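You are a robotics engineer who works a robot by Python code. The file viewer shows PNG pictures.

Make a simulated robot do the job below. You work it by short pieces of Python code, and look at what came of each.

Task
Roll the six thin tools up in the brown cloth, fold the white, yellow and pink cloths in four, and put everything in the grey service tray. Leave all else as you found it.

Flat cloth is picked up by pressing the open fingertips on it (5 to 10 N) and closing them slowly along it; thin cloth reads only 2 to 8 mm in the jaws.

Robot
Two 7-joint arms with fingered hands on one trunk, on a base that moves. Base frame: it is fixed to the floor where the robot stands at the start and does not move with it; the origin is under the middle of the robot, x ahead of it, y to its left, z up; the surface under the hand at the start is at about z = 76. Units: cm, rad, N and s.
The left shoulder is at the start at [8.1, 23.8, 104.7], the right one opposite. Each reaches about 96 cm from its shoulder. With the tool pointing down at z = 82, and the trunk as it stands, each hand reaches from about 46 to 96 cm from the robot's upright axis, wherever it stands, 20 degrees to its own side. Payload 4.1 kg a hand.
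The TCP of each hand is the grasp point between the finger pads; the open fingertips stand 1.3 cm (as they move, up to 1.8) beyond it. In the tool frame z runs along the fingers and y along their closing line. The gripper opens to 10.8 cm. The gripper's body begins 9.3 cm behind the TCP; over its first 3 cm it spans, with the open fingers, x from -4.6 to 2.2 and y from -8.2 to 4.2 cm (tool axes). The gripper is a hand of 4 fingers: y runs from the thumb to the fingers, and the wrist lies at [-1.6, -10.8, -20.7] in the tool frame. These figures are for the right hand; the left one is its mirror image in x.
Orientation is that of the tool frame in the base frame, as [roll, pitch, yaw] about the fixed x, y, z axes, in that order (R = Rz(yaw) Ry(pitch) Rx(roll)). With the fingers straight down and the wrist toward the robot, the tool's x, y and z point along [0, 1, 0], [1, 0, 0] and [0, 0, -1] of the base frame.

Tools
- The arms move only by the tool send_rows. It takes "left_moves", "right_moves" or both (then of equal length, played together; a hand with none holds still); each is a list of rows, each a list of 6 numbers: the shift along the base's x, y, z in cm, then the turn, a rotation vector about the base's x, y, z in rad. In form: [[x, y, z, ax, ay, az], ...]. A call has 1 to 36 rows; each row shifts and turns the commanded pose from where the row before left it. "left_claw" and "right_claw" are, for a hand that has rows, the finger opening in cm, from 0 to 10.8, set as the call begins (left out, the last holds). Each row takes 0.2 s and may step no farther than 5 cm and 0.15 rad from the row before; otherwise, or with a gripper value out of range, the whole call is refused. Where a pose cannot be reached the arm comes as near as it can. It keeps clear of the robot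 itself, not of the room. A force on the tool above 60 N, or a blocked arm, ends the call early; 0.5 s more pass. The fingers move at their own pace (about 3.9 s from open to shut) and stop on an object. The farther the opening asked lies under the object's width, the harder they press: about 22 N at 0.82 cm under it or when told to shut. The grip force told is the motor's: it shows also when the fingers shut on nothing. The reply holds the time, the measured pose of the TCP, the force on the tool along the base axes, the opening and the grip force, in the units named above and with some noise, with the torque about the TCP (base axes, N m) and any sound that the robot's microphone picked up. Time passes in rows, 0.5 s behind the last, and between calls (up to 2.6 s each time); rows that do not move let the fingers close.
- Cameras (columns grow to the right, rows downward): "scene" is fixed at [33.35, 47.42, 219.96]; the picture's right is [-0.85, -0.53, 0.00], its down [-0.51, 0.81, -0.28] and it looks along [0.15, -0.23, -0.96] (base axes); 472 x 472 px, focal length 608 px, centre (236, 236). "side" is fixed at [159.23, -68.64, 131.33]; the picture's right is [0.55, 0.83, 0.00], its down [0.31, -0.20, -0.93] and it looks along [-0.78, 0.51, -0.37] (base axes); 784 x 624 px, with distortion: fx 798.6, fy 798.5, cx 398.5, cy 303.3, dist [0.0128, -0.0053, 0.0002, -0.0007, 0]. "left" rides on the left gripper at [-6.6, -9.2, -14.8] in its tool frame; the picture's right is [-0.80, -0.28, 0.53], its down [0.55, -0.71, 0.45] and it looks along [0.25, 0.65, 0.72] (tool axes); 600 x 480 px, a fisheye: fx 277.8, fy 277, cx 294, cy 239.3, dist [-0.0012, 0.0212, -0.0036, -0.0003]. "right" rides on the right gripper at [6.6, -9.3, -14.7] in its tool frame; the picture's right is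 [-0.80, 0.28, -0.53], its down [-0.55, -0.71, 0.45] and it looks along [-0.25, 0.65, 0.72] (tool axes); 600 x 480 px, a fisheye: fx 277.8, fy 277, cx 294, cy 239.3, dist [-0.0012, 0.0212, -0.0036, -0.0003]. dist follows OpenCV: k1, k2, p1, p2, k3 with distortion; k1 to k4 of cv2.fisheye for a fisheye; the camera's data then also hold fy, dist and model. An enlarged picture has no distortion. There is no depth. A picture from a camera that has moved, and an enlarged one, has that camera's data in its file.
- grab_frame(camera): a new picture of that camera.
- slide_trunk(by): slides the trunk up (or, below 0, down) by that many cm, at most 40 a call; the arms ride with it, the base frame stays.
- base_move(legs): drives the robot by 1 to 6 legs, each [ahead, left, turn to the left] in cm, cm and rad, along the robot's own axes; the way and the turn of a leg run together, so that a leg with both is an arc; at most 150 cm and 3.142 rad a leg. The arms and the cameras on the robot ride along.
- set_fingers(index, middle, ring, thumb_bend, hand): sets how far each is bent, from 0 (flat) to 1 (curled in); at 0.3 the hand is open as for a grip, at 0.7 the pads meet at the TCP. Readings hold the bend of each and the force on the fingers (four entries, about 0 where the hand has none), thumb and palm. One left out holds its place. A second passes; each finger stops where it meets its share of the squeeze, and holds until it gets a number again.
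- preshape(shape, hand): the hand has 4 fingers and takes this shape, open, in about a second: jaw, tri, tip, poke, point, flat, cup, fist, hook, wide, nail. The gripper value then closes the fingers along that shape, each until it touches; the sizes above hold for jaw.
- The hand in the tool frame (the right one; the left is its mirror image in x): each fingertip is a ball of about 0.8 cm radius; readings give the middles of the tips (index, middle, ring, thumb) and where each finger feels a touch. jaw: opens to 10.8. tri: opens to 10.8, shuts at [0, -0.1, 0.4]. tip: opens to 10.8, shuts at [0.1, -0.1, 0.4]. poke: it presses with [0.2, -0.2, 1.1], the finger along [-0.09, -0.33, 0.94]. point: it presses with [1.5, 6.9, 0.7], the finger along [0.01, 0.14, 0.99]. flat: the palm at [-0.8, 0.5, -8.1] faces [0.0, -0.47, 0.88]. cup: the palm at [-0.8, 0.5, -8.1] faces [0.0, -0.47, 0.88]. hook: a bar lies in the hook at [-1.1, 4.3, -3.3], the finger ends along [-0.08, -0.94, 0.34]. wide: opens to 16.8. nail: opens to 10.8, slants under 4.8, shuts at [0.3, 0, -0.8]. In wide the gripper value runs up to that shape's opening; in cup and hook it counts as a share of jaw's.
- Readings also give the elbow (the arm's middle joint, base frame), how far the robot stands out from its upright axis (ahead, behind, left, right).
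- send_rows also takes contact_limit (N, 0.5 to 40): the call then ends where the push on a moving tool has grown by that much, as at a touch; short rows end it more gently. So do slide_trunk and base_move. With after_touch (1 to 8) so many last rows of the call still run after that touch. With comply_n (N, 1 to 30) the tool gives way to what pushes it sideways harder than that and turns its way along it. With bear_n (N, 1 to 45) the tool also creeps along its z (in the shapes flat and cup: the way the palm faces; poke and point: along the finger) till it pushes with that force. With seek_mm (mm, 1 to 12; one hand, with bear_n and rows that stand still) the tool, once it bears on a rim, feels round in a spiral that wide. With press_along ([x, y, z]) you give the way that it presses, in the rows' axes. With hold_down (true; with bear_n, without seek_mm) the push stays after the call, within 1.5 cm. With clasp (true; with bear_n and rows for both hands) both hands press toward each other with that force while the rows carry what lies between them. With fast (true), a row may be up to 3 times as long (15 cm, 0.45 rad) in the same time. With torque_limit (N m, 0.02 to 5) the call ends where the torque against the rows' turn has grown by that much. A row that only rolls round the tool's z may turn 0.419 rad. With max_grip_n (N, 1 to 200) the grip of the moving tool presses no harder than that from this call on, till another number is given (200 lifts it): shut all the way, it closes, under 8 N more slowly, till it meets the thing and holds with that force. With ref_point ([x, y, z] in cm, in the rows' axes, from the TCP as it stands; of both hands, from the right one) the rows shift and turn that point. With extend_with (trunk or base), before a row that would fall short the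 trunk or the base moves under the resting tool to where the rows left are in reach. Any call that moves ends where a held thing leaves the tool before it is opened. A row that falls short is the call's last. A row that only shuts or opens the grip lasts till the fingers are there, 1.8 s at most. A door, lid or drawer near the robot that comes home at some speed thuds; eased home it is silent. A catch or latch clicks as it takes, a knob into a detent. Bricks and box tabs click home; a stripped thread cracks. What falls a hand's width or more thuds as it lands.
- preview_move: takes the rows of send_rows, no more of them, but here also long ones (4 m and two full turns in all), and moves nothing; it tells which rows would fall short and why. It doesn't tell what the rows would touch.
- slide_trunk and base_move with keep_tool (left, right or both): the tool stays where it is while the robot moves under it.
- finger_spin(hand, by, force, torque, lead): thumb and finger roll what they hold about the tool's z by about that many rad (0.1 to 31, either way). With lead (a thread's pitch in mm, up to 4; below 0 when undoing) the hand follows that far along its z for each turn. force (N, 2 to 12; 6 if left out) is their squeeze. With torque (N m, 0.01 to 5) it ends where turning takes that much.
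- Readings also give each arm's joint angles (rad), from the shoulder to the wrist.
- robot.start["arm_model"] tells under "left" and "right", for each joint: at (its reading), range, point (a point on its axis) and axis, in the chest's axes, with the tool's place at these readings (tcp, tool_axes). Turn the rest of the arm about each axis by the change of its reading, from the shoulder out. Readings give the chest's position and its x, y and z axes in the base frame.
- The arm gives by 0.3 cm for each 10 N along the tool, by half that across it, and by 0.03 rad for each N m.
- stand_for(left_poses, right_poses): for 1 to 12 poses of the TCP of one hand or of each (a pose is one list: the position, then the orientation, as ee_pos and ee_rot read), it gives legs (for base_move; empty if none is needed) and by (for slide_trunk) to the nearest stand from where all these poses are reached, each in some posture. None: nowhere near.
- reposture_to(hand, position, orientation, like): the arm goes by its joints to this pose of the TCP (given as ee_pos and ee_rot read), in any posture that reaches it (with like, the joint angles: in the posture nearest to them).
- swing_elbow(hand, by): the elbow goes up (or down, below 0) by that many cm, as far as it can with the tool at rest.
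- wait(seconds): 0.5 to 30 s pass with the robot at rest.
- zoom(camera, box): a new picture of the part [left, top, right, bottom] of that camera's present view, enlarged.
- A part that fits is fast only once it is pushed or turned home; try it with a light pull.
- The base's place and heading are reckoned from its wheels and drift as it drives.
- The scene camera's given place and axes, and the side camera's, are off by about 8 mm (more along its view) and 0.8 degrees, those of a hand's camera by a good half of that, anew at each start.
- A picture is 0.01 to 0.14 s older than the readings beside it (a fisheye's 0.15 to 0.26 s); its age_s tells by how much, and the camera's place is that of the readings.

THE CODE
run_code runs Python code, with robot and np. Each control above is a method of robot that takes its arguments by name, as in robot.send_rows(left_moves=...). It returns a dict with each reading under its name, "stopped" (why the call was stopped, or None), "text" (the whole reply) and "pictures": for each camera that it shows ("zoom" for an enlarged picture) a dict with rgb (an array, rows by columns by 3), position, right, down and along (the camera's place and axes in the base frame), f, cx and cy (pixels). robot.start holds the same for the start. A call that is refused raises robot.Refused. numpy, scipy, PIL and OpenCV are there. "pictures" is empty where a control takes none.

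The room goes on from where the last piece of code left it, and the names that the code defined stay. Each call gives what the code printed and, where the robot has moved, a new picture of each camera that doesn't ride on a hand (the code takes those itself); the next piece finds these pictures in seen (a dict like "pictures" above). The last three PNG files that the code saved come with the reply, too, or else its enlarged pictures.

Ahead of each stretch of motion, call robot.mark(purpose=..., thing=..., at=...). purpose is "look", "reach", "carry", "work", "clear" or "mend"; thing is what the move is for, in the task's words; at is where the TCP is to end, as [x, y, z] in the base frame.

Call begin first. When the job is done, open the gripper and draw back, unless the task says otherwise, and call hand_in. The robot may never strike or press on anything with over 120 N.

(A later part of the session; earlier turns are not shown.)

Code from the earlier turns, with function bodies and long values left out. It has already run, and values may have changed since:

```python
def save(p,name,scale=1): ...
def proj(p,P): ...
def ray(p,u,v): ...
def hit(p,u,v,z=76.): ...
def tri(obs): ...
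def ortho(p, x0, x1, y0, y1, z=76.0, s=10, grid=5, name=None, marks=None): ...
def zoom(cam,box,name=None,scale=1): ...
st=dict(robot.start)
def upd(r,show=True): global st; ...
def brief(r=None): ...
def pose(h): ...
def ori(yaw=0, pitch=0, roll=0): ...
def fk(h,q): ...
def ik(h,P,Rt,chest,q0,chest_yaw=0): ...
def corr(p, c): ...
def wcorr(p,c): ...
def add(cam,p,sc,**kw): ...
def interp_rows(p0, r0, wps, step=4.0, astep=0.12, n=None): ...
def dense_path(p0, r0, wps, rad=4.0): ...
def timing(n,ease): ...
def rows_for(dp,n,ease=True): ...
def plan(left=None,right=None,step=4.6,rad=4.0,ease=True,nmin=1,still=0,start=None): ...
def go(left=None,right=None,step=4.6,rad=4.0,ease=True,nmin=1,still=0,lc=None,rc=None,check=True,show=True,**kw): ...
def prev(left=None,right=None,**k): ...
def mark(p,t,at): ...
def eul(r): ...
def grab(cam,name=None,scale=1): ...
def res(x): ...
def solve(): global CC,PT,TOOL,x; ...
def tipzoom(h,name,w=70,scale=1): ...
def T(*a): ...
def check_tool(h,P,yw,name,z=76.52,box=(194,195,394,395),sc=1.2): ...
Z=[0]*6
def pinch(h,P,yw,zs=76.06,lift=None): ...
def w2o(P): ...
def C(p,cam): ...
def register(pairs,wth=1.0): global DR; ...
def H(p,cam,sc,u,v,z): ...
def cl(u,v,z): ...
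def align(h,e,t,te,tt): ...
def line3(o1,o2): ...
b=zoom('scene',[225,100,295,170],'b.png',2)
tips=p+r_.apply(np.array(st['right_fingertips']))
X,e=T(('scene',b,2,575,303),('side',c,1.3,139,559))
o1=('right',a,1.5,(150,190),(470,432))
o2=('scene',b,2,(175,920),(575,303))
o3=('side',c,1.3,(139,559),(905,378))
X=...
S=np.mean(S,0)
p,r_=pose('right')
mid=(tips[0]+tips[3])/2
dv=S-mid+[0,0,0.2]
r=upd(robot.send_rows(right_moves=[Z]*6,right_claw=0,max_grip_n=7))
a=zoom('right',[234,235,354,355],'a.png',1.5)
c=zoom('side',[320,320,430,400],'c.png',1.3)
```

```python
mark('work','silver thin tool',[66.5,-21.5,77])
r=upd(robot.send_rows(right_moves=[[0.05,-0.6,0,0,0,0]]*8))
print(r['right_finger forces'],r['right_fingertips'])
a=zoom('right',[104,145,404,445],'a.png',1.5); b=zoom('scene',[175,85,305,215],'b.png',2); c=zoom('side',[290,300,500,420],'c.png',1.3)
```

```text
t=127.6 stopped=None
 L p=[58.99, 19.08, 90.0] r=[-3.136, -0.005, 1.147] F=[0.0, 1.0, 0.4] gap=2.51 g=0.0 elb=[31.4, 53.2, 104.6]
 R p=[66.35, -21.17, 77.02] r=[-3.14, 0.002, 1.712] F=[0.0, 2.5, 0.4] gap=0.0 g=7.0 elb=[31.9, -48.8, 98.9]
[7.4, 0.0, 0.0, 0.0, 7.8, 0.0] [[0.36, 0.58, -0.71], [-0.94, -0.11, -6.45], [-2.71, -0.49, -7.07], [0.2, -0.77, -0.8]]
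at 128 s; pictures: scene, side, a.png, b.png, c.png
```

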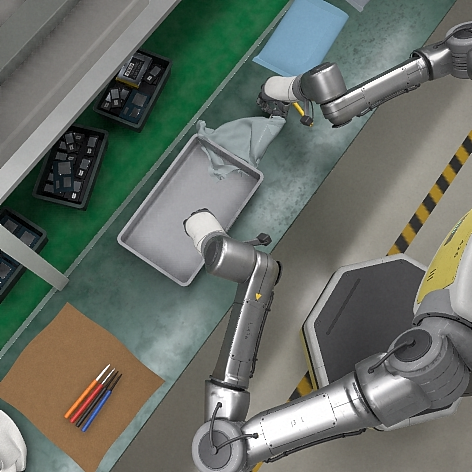

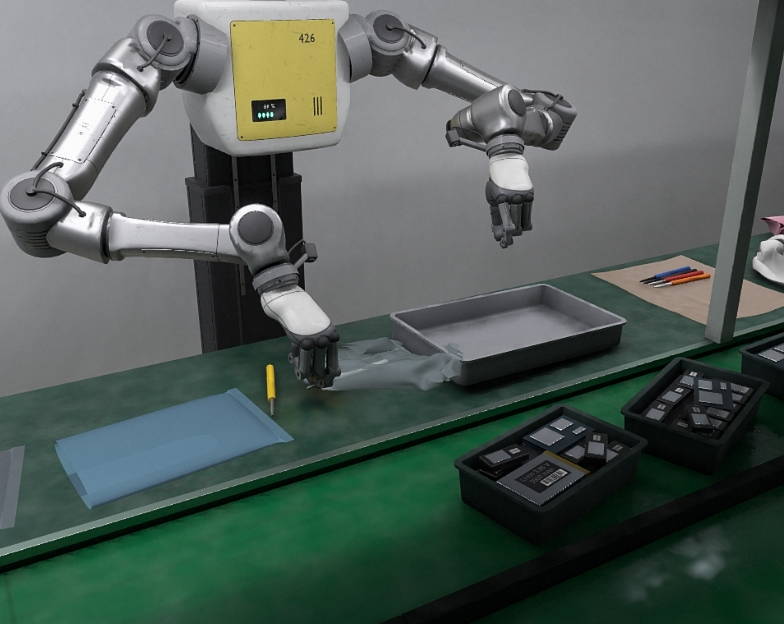

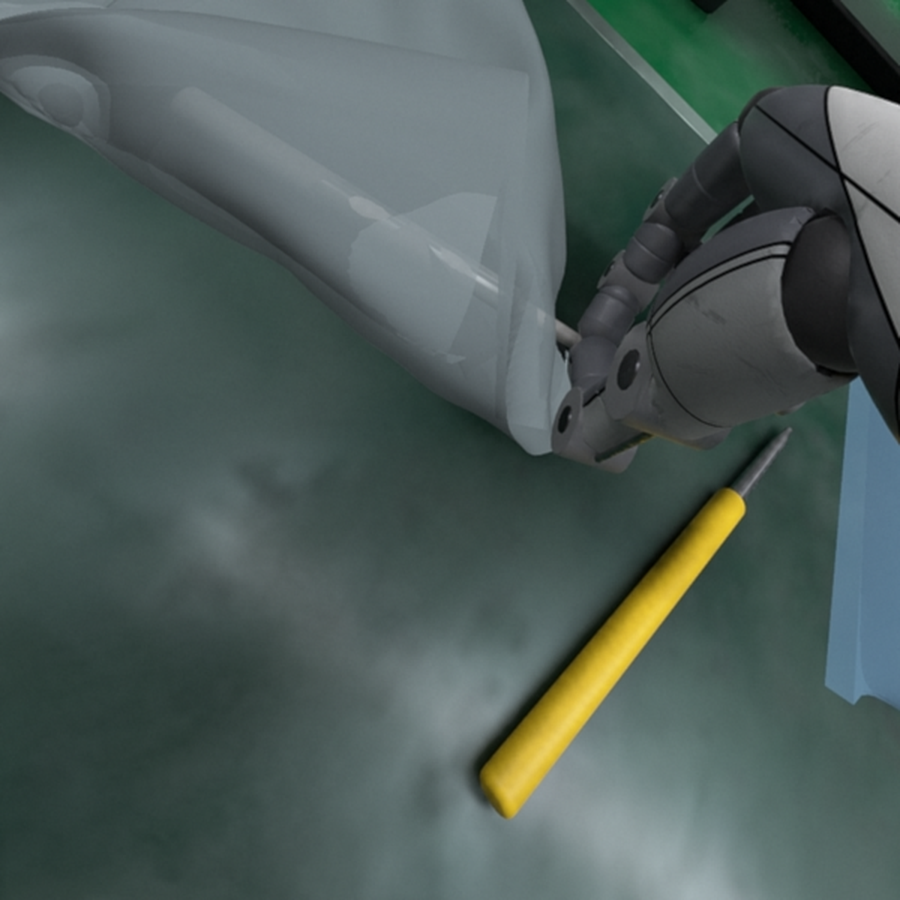

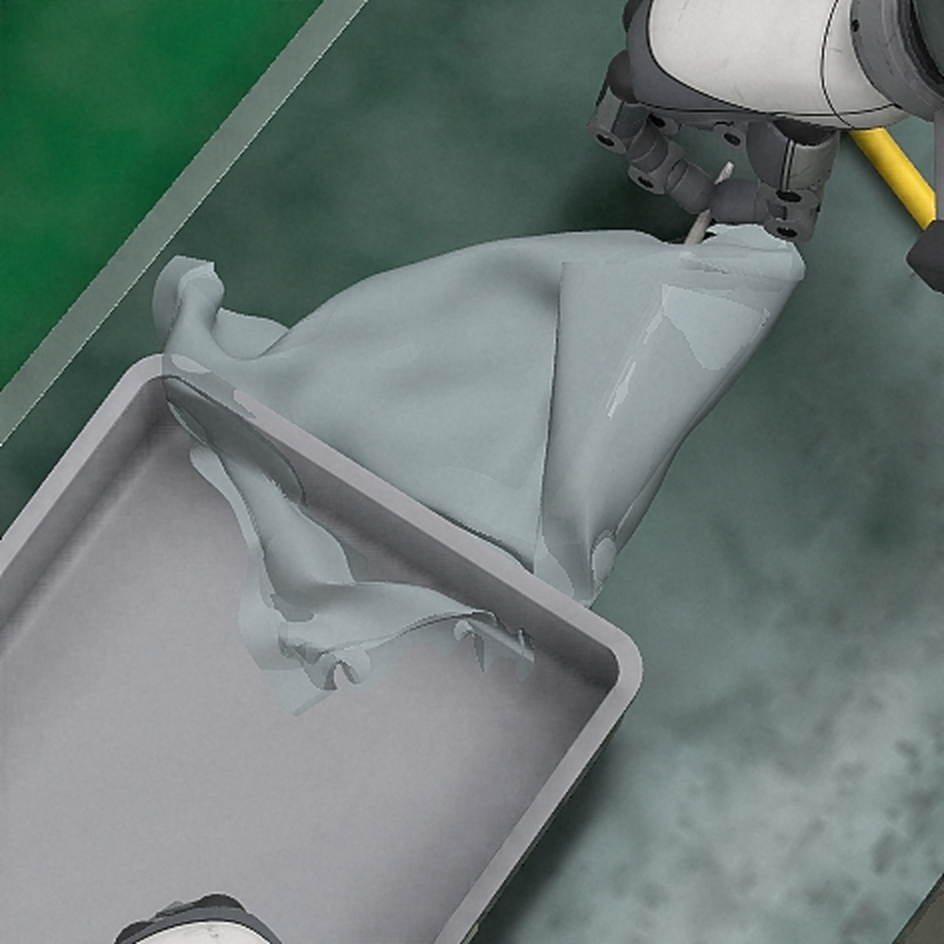

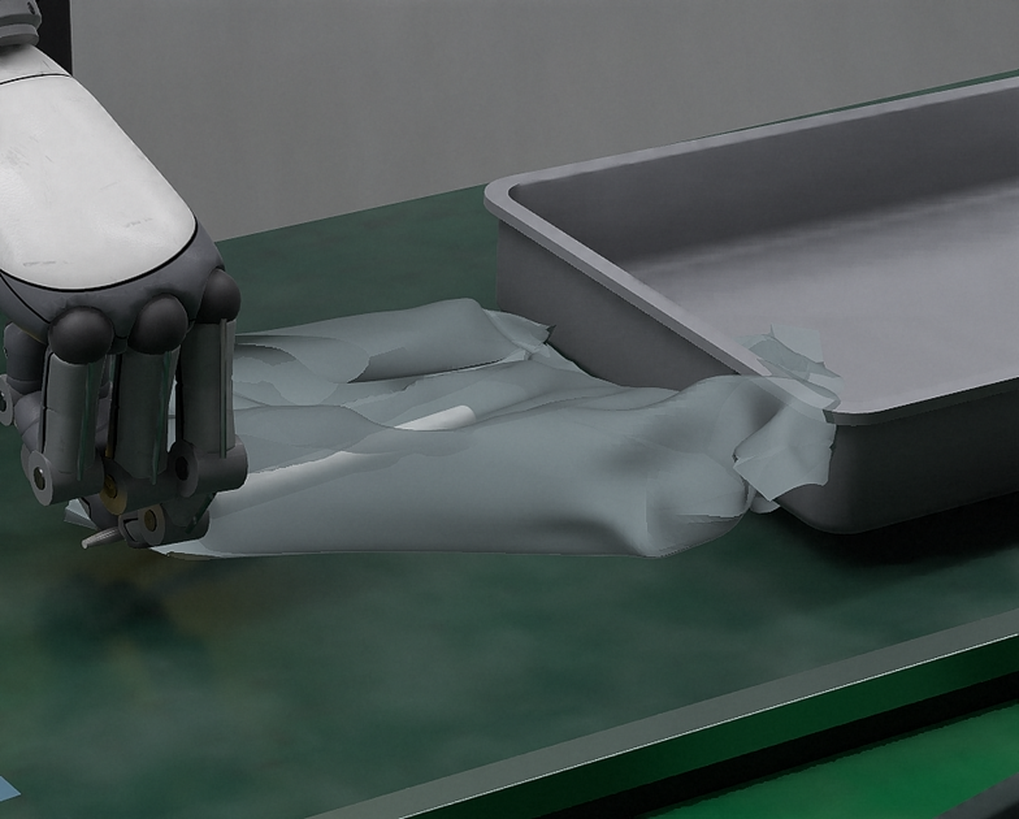

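```python
ortho(C(b,'scene'),55,85,-28,2,z=77.5,s=25,grid=2,name='c.png')
tg=np.array([71.0,-12.5,80.0])
mark('mend','grey sleeve round the silver thin tool',[71,-12.5,76.5])
r=go(left=[([68,-7,88],ori(-55)),(tg,ori(-55))],lc=1.0,step=4)
a=grab('left','a.png',1.6); b=zoom('side',[270,240,500,420],'b.png',1.3)
```

```text
t=131.3 stopped=None
 L p=[70.93, -12.59, 80.03] r=[-3.14, -0.005, 0.611] F=[-0.3, -0.1, 0.8] gap=0.98 g=0.2 elb=[45.4, 25.0, 101.9]
 R p=[66.35, -21.25, 77.01] r=[-3.14, 0.002, 1.712] F=[0.3, 1.2, 0.5] gap=0.0 g=7.3 elb=[31.9, -48.7, 98.9]
at 132 s; pictures: scene, side, c.png, a.png, b.png
```

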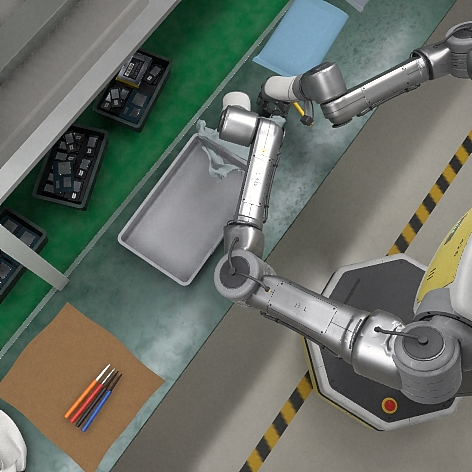

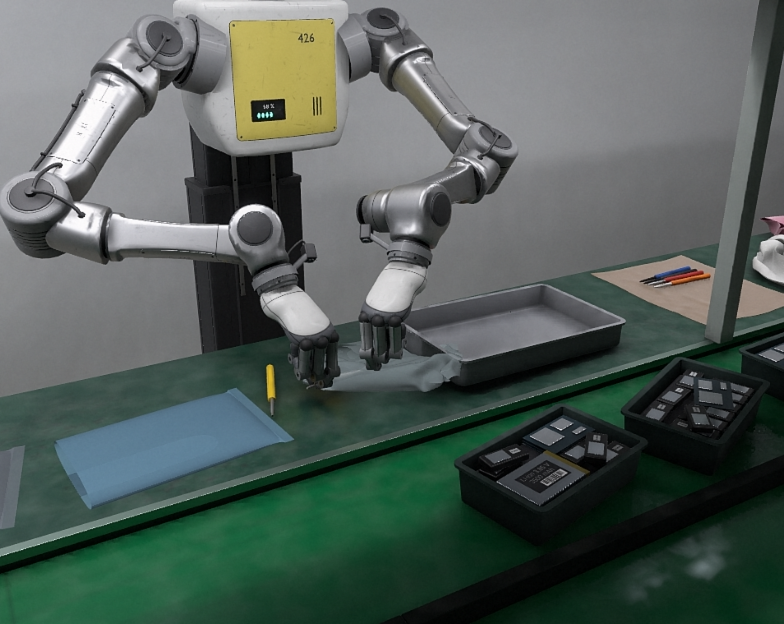

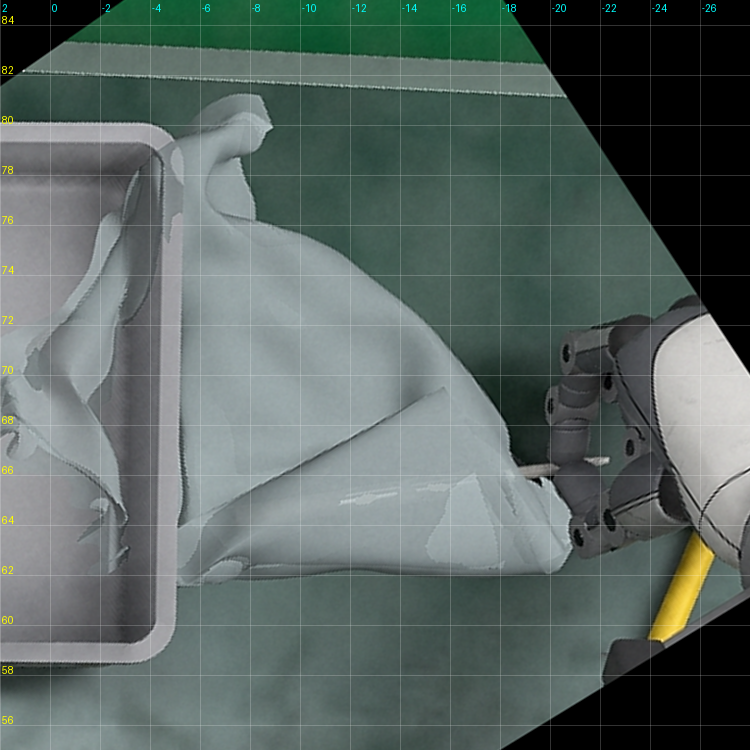

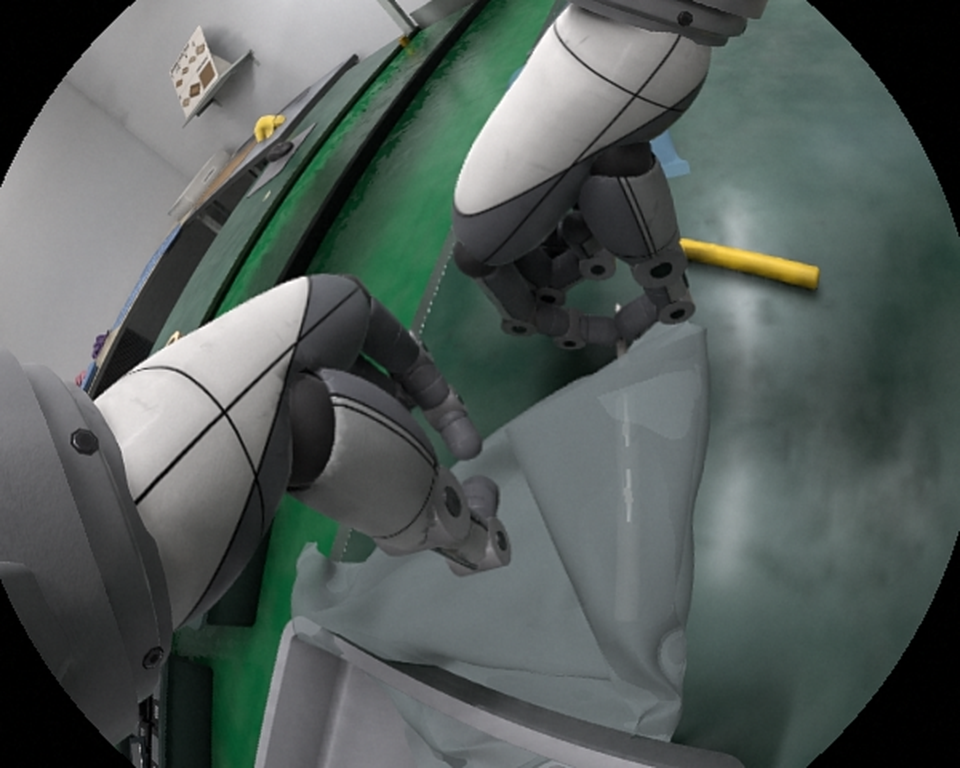

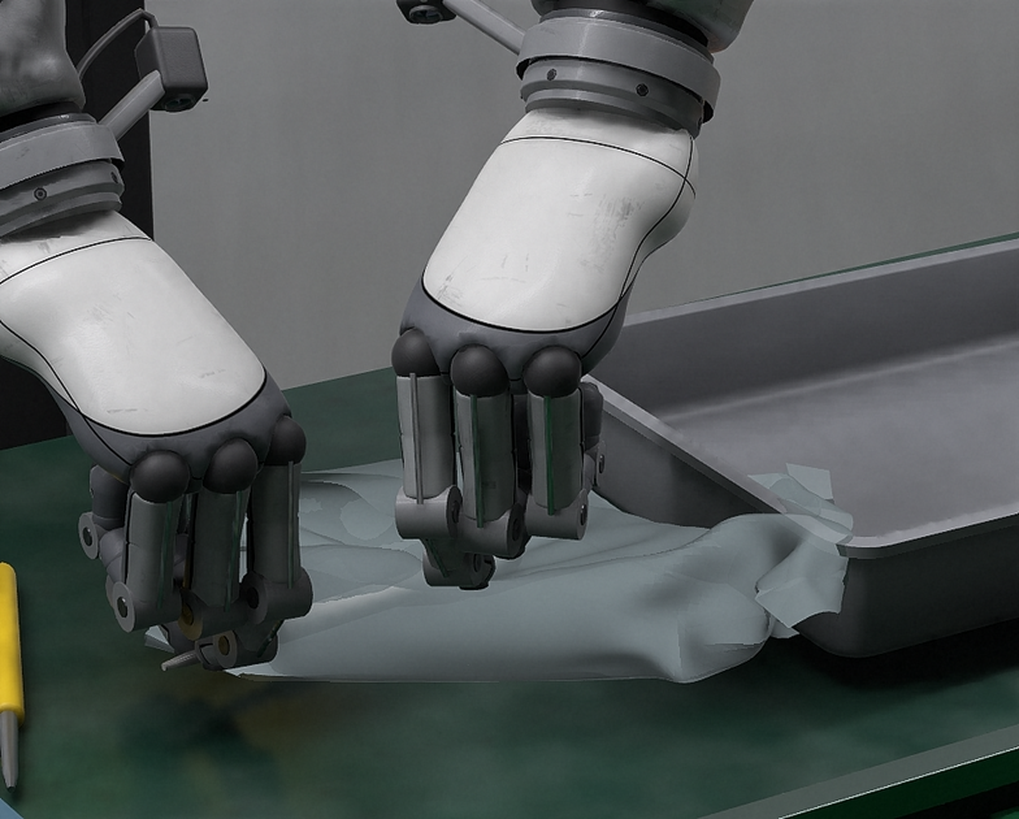

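```python
r=go(left=[([70.3,-12.3,76.5],None)],step=1.2,contact_limit=8)
r=upd(robot.send_rows(left_moves=[Z]*3,bear_n=14,hold_down=True))
mark('work','silver thin tool',[67.5,-25,77])
r=upd(robot.send_rows(right_moves=[[0.12,-0.5,0,0,0,0]]*8,right_claw=0,max_grip_n=12))
print(r['right_finger forces'],r['right_fingertips'])
a=grab('left','a.png',1.6); b=zoom('side',[250,290,480,430],'b.png',1.3); c=zoom('right',[104,145,404,445],'c.png',1.5)
```

```text
t=136.3 stopped=None
 L p=[70.37, -12.28, 76.45] r=[-3.14, -0.005, 0.611] F=[1.6, -0.7, 3.4] gap=0.99 g=0.1 elb=[44.4, 24.7, 100.1]
 R p=[66.35, -21.26, 77.0] r=[-3.14, 0.002, 1.712] F=[0.3, 1.4, 0.5] gap=0.0 g=7.7 elb=[31.9, -48.8, 98.9]
t=137.4 stopped=None
 L p=[70.4, -12.36, 76.18] r=[3.14, -0.003, 0.611] F=[1.0, 0.4, 11.3] gap=1.09 g=0.0 elb=[44.3, 24.6, 99.9]
 R p=[66.32, -21.26, 77.01] r=[-3.142, 0.002, 1.712] F=[0.6, 1.2, 0.3] gap=0.0 g=6.7 elb=[31.9, -48.7, 98.9]
t=139.3 stopped=None
 L p=[70.3, -12.58, 76.22] r=[3.138, -0.004, 0.609] F=[-1.1, -2.6, 13.6] gap=0.93 g=0.1 elb=[44.3, 24.5, 99.8]
 R p=[67.31, -25.01, 77.01] r=[-3.142, -0.002, 1.71] F=[3.2, 10.4, 0.0] gap=0.0 g=12.0 elb=[31.1, -50.6, 100.4]
[16.2, 0.0, 0.1, 0.0, 12.7, 0.1] [[0.54, 0.69, -0.68], [-0.94, -0.11, -6.45], [-2.71, -0.49, -7.07], [0.33, -0.6, -0.83]]
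at 140 s; pictures: scene, side, a.png, b.png, c.png
```

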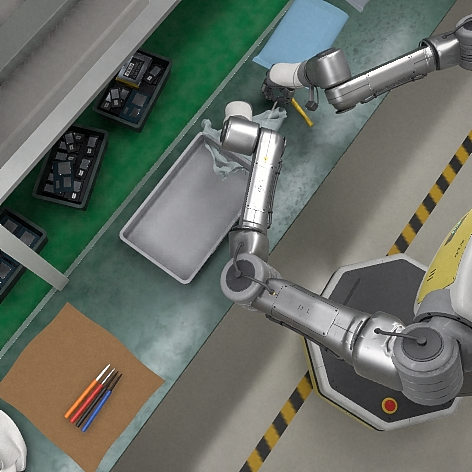

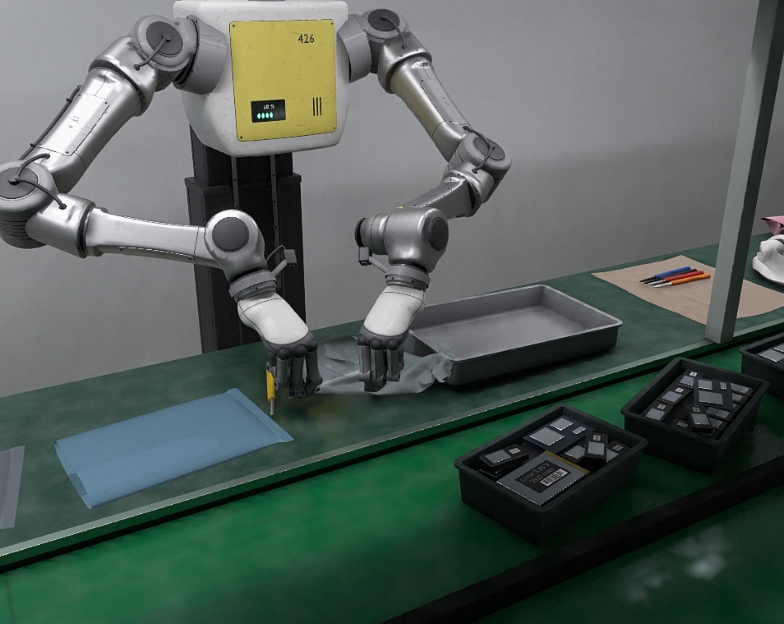

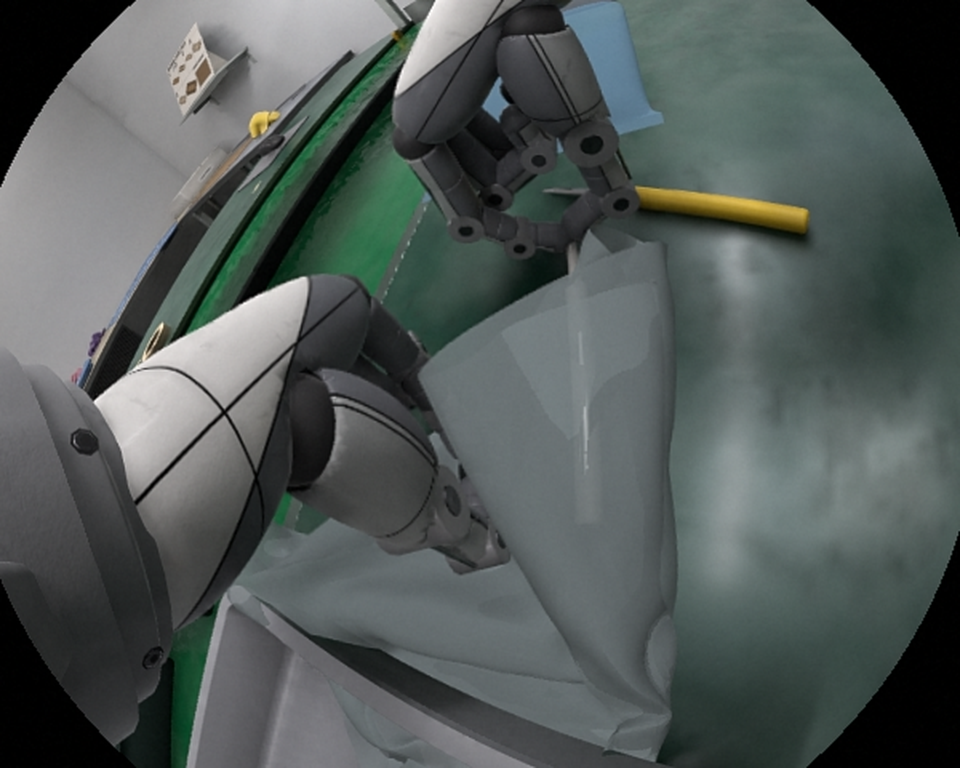

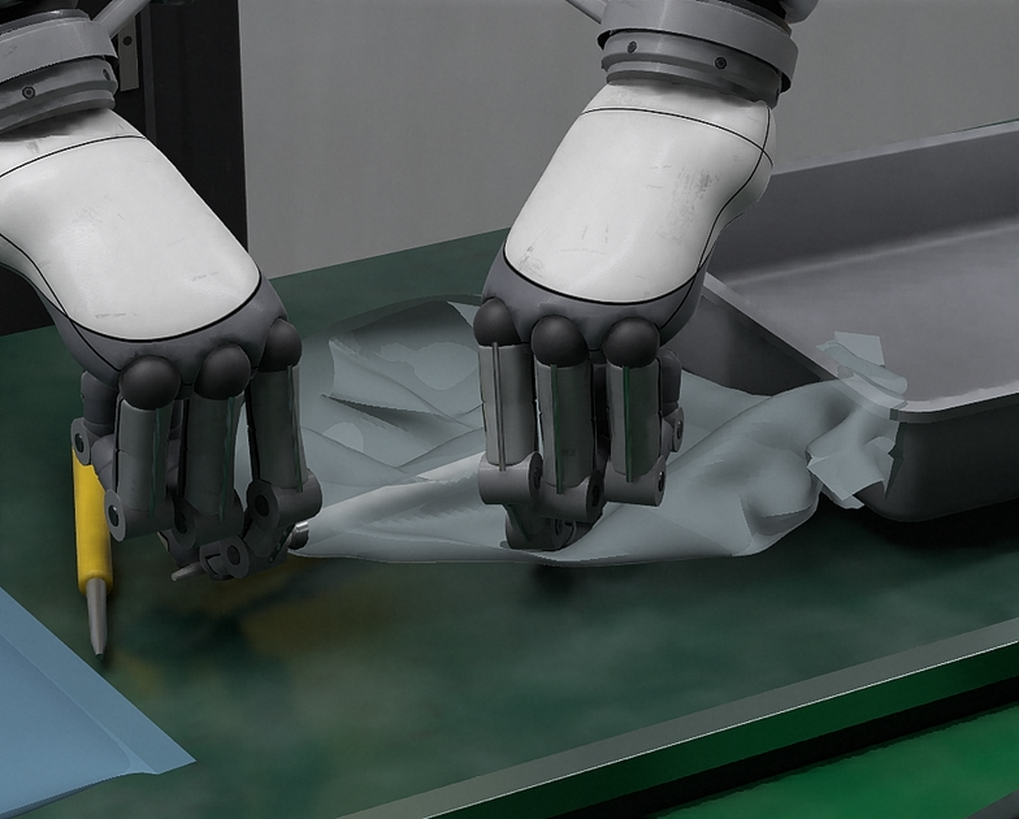

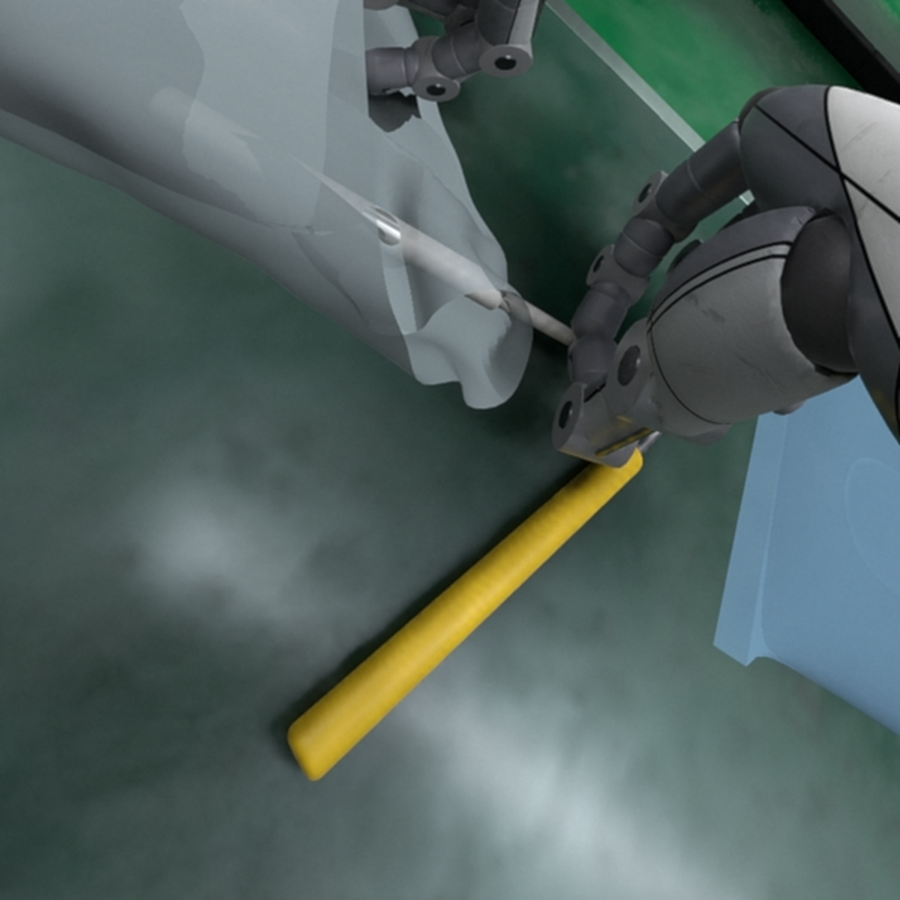

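```python
a=zoom('right',[215,200,315,300],'a.png',1.5); b=zoom('side',[300,365,370,410],'b.png',1.3); c=zoom('scene',[250,90,300,140],'c.png',2)
```

```text
at 144 s; pictures: a.png, b.png, c.png
```

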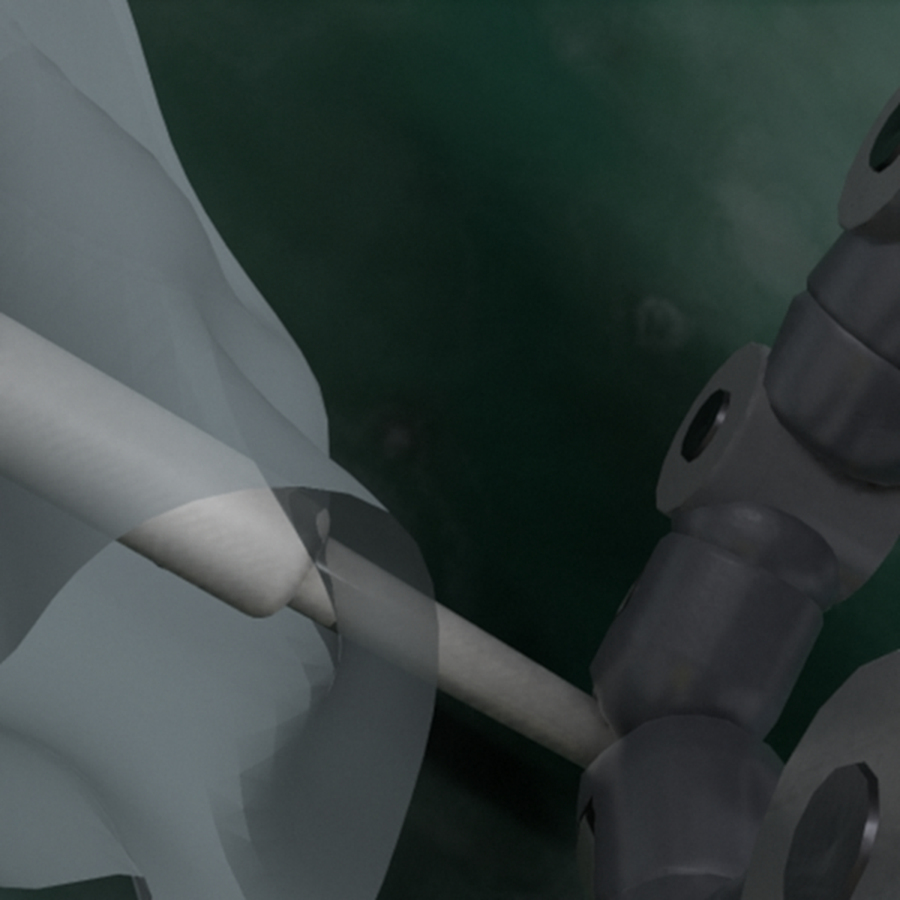

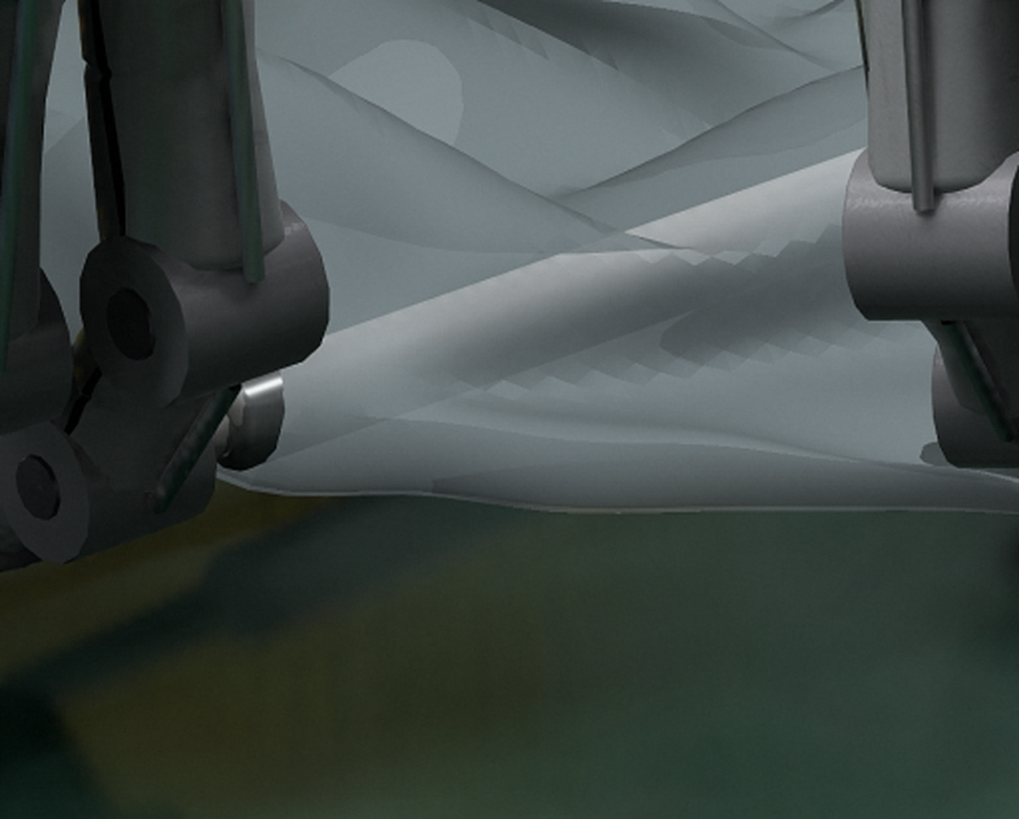

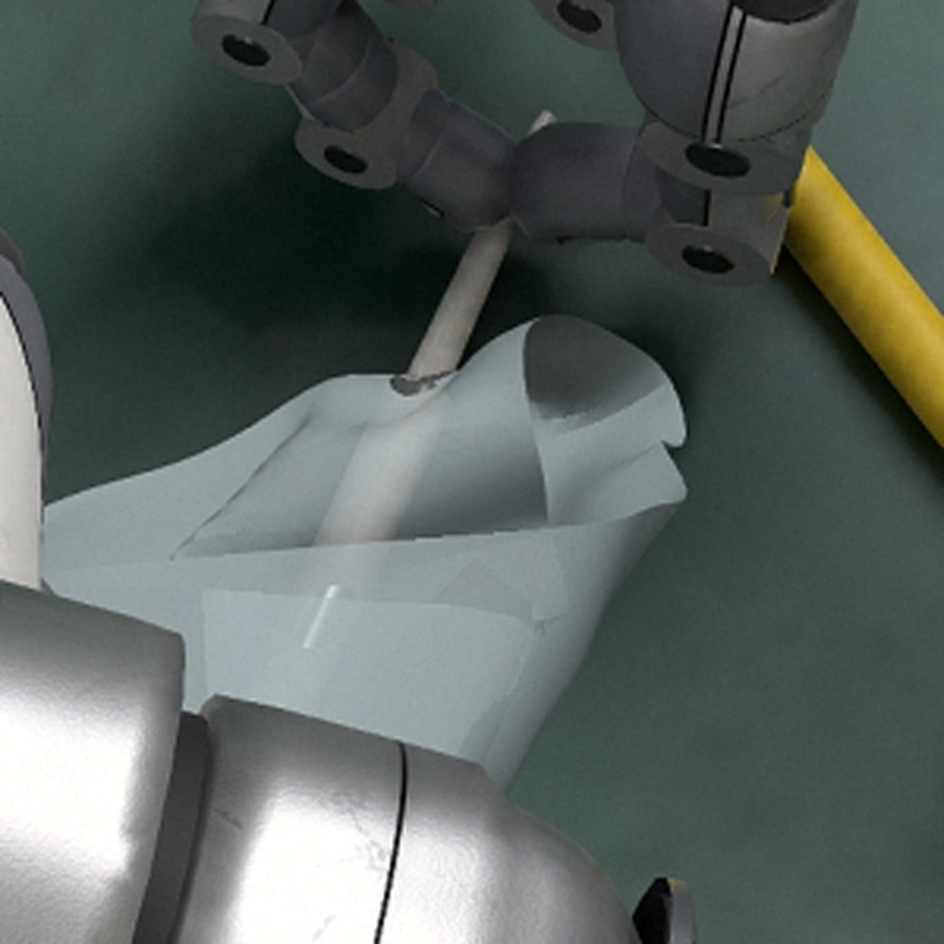

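```python
r=upd(robot.send_rows(left_moves=[Z]*3,bear_n=26,hold_down=True))
r=upd(robot.send_rows(right_moves=[Z]*2,right_claw=0,max_grip_n=20),False); print(r['right_finger forces'])
r=upd(robot.send_rows(right_moves=[[-0.05,-0.25,0.12,0,-0.06,0]]*6+[Z]*2,ref_point=[0,0.3,0.5]))
print(r['right_finger forces'],r['right_fingertips'])
a=zoom('right',[195,180,335,320],'a.png',1.5); b=zoom('side',[250,290,480,430],'b.png',1.3); c=zoom('scene',[240,85,310,155],'c.png',2)
```

```text
t=147.3 stopped=None
 L p=[70.33, -12.61, 76.16] r=[3.133, -0.004, 0.609] F=[-0.6, -1.3, 26.0] gap=1.16 g=0.1 elb=[44.3, 24.3, 99.8]
 R p=[67.25, -25.02, 77.07] r=[3.14, 0.0, 1.709] F=[3.3, 9.0, -0.1] gap=0.0 g=12.0 elb=[31.1, -50.6, 100.4]
[44.2, 0.1, 0.1, 0.0, 24.2, 0.1]
t=151.0 stopped=None
 L p=[70.34, -12.89, 76.19] r=[3.131, -0.003, 0.607] F=[-2.0, -5.5, 25.5] gap=0.99 g=0.0 elb=[44.3, 24.2, 99.8]
 R p=[67.21, -26.68, 77.76] r=[2.787, 0.051, 1.706] F=[-1.1, 0.8, -0.5] gap=0.0 g=3.3 elb=[24.0, -51.0, 95.8]
[0.1, 0.0, 0.0, 0.0, 0.0, 0.0] [[0.41, 0.61, -0.69], [-0.94, -0.3, -6.02], [-2.65, -0.58, -6.81], [0.16, -0.71, -0.97]]
at 152 s; pictures: scene, side, a.png, b.png, c.png
```

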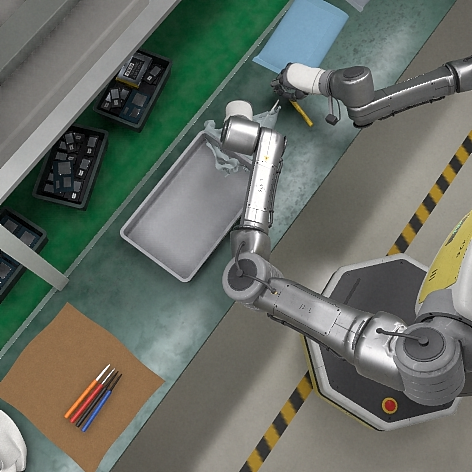

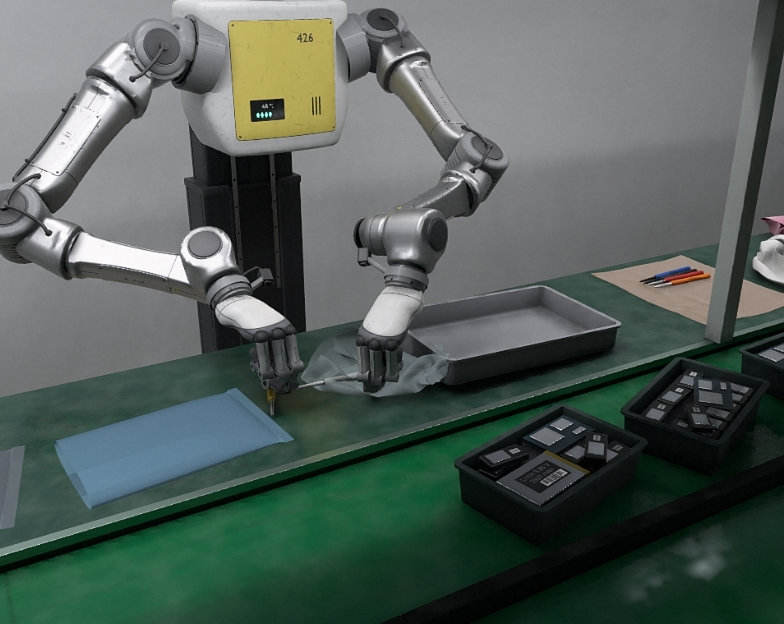

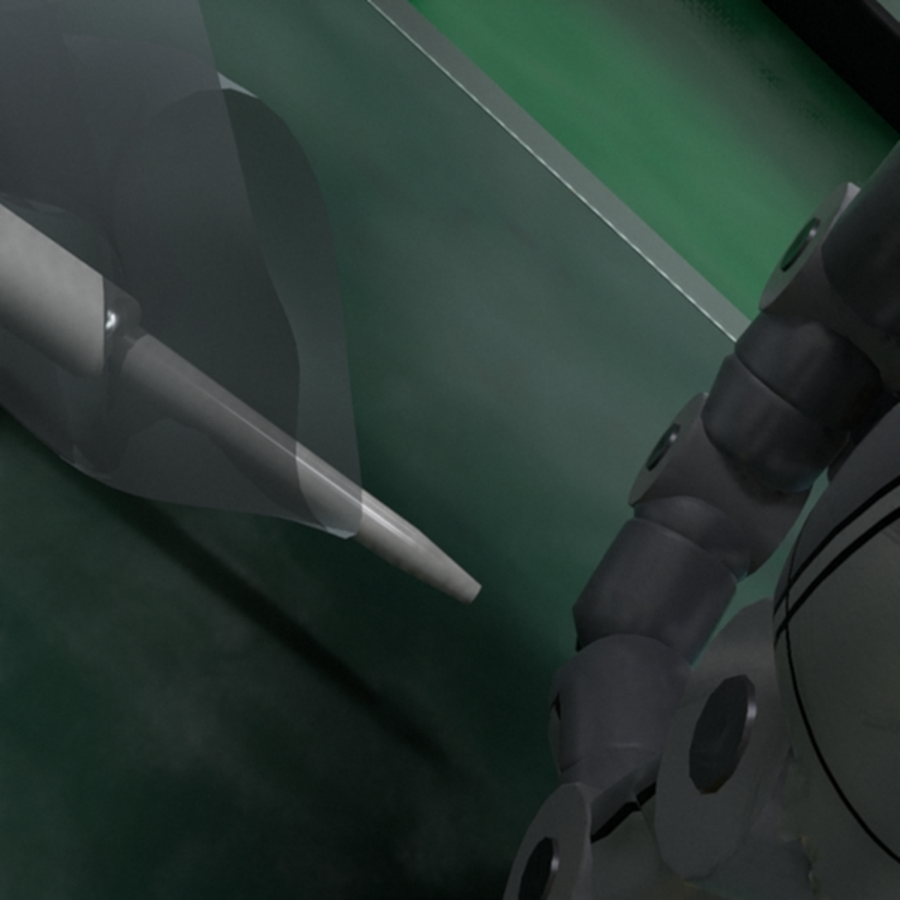

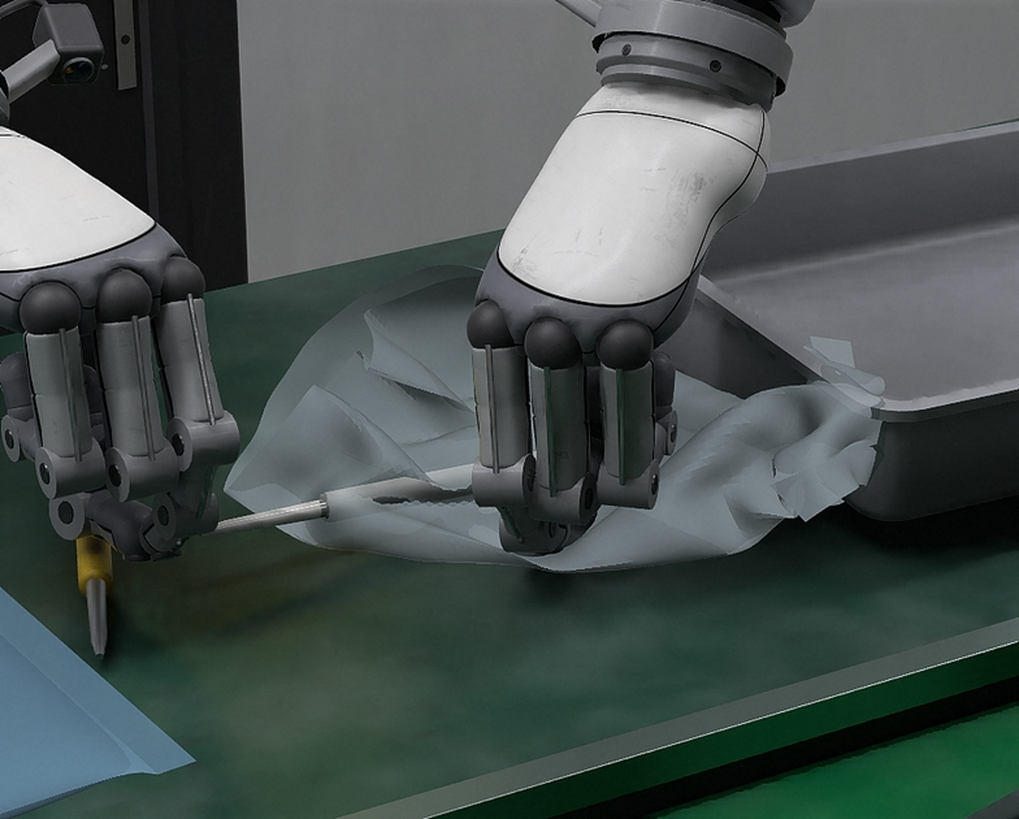

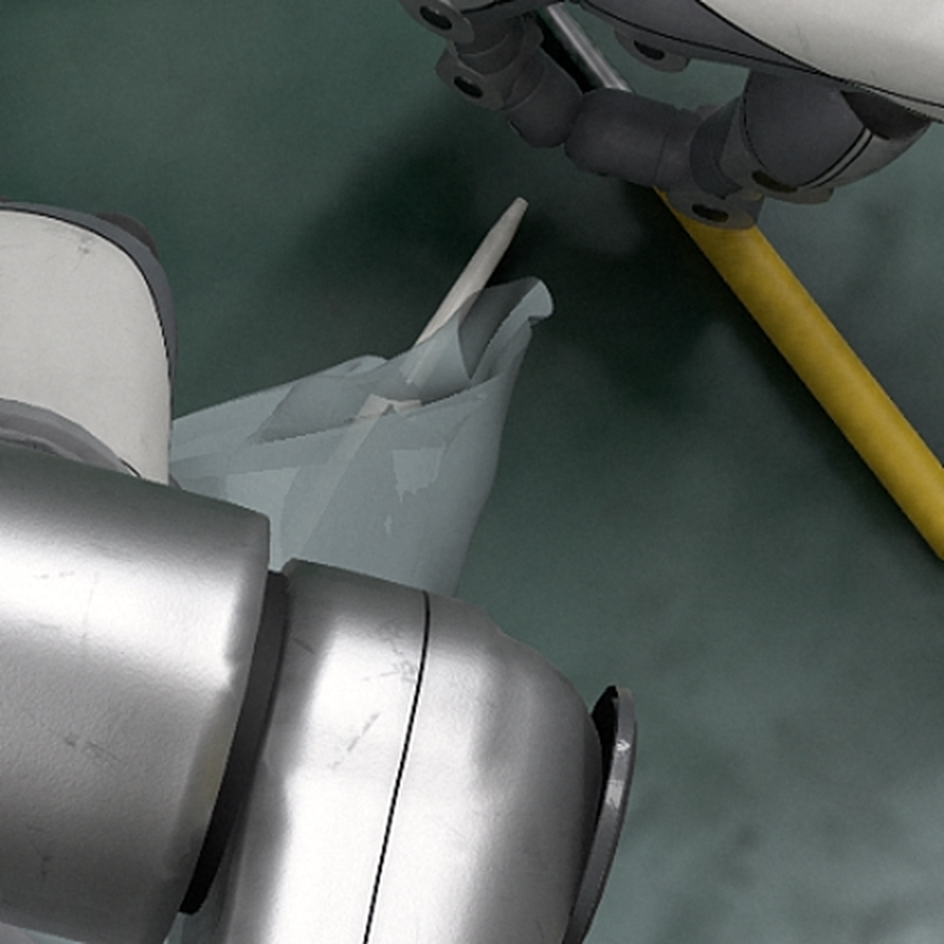

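```python
tp,e=T(('right',a,1.5,476,594),('scene',c,2,522,203)); print(tp,e)
o1=('right',a,1.5,(130,355),(476,594)); o2=('scene',c,2,(425,340),(522,203)); o3=('side',b,1.3,(218,526),(326,506))
for u,v in((o1,o3),(o2,o3)):
    X,D=line3(u,v); print(D.round(3),(X+D*(-22-X[1])/D[1]).round(2))
print(T(('right',a,1.5,120,350),('side',b,1.3,326,506)))
l=grab('left','a.png',1.6); rr_=grab('right','b.png',1.6); l2=zoom('left',[300,110,480,330],'c.png',1.5)
```

```text
[ 67.02 -24.59  77.67] [0.05 0.05]
plane angle 64.0
[ 0.013 -0.995  0.096] [ 66.61 -22.    77.72]
plane angle 75.0
[-0.017 -0.997  0.08 ] [ 66.95 -22.    77.9 ]
(array([ 66.66, -19.99,  77.53]), array([0.12, 0.12]))
at 155 s; pictures: a.png, b.png, c.png
```

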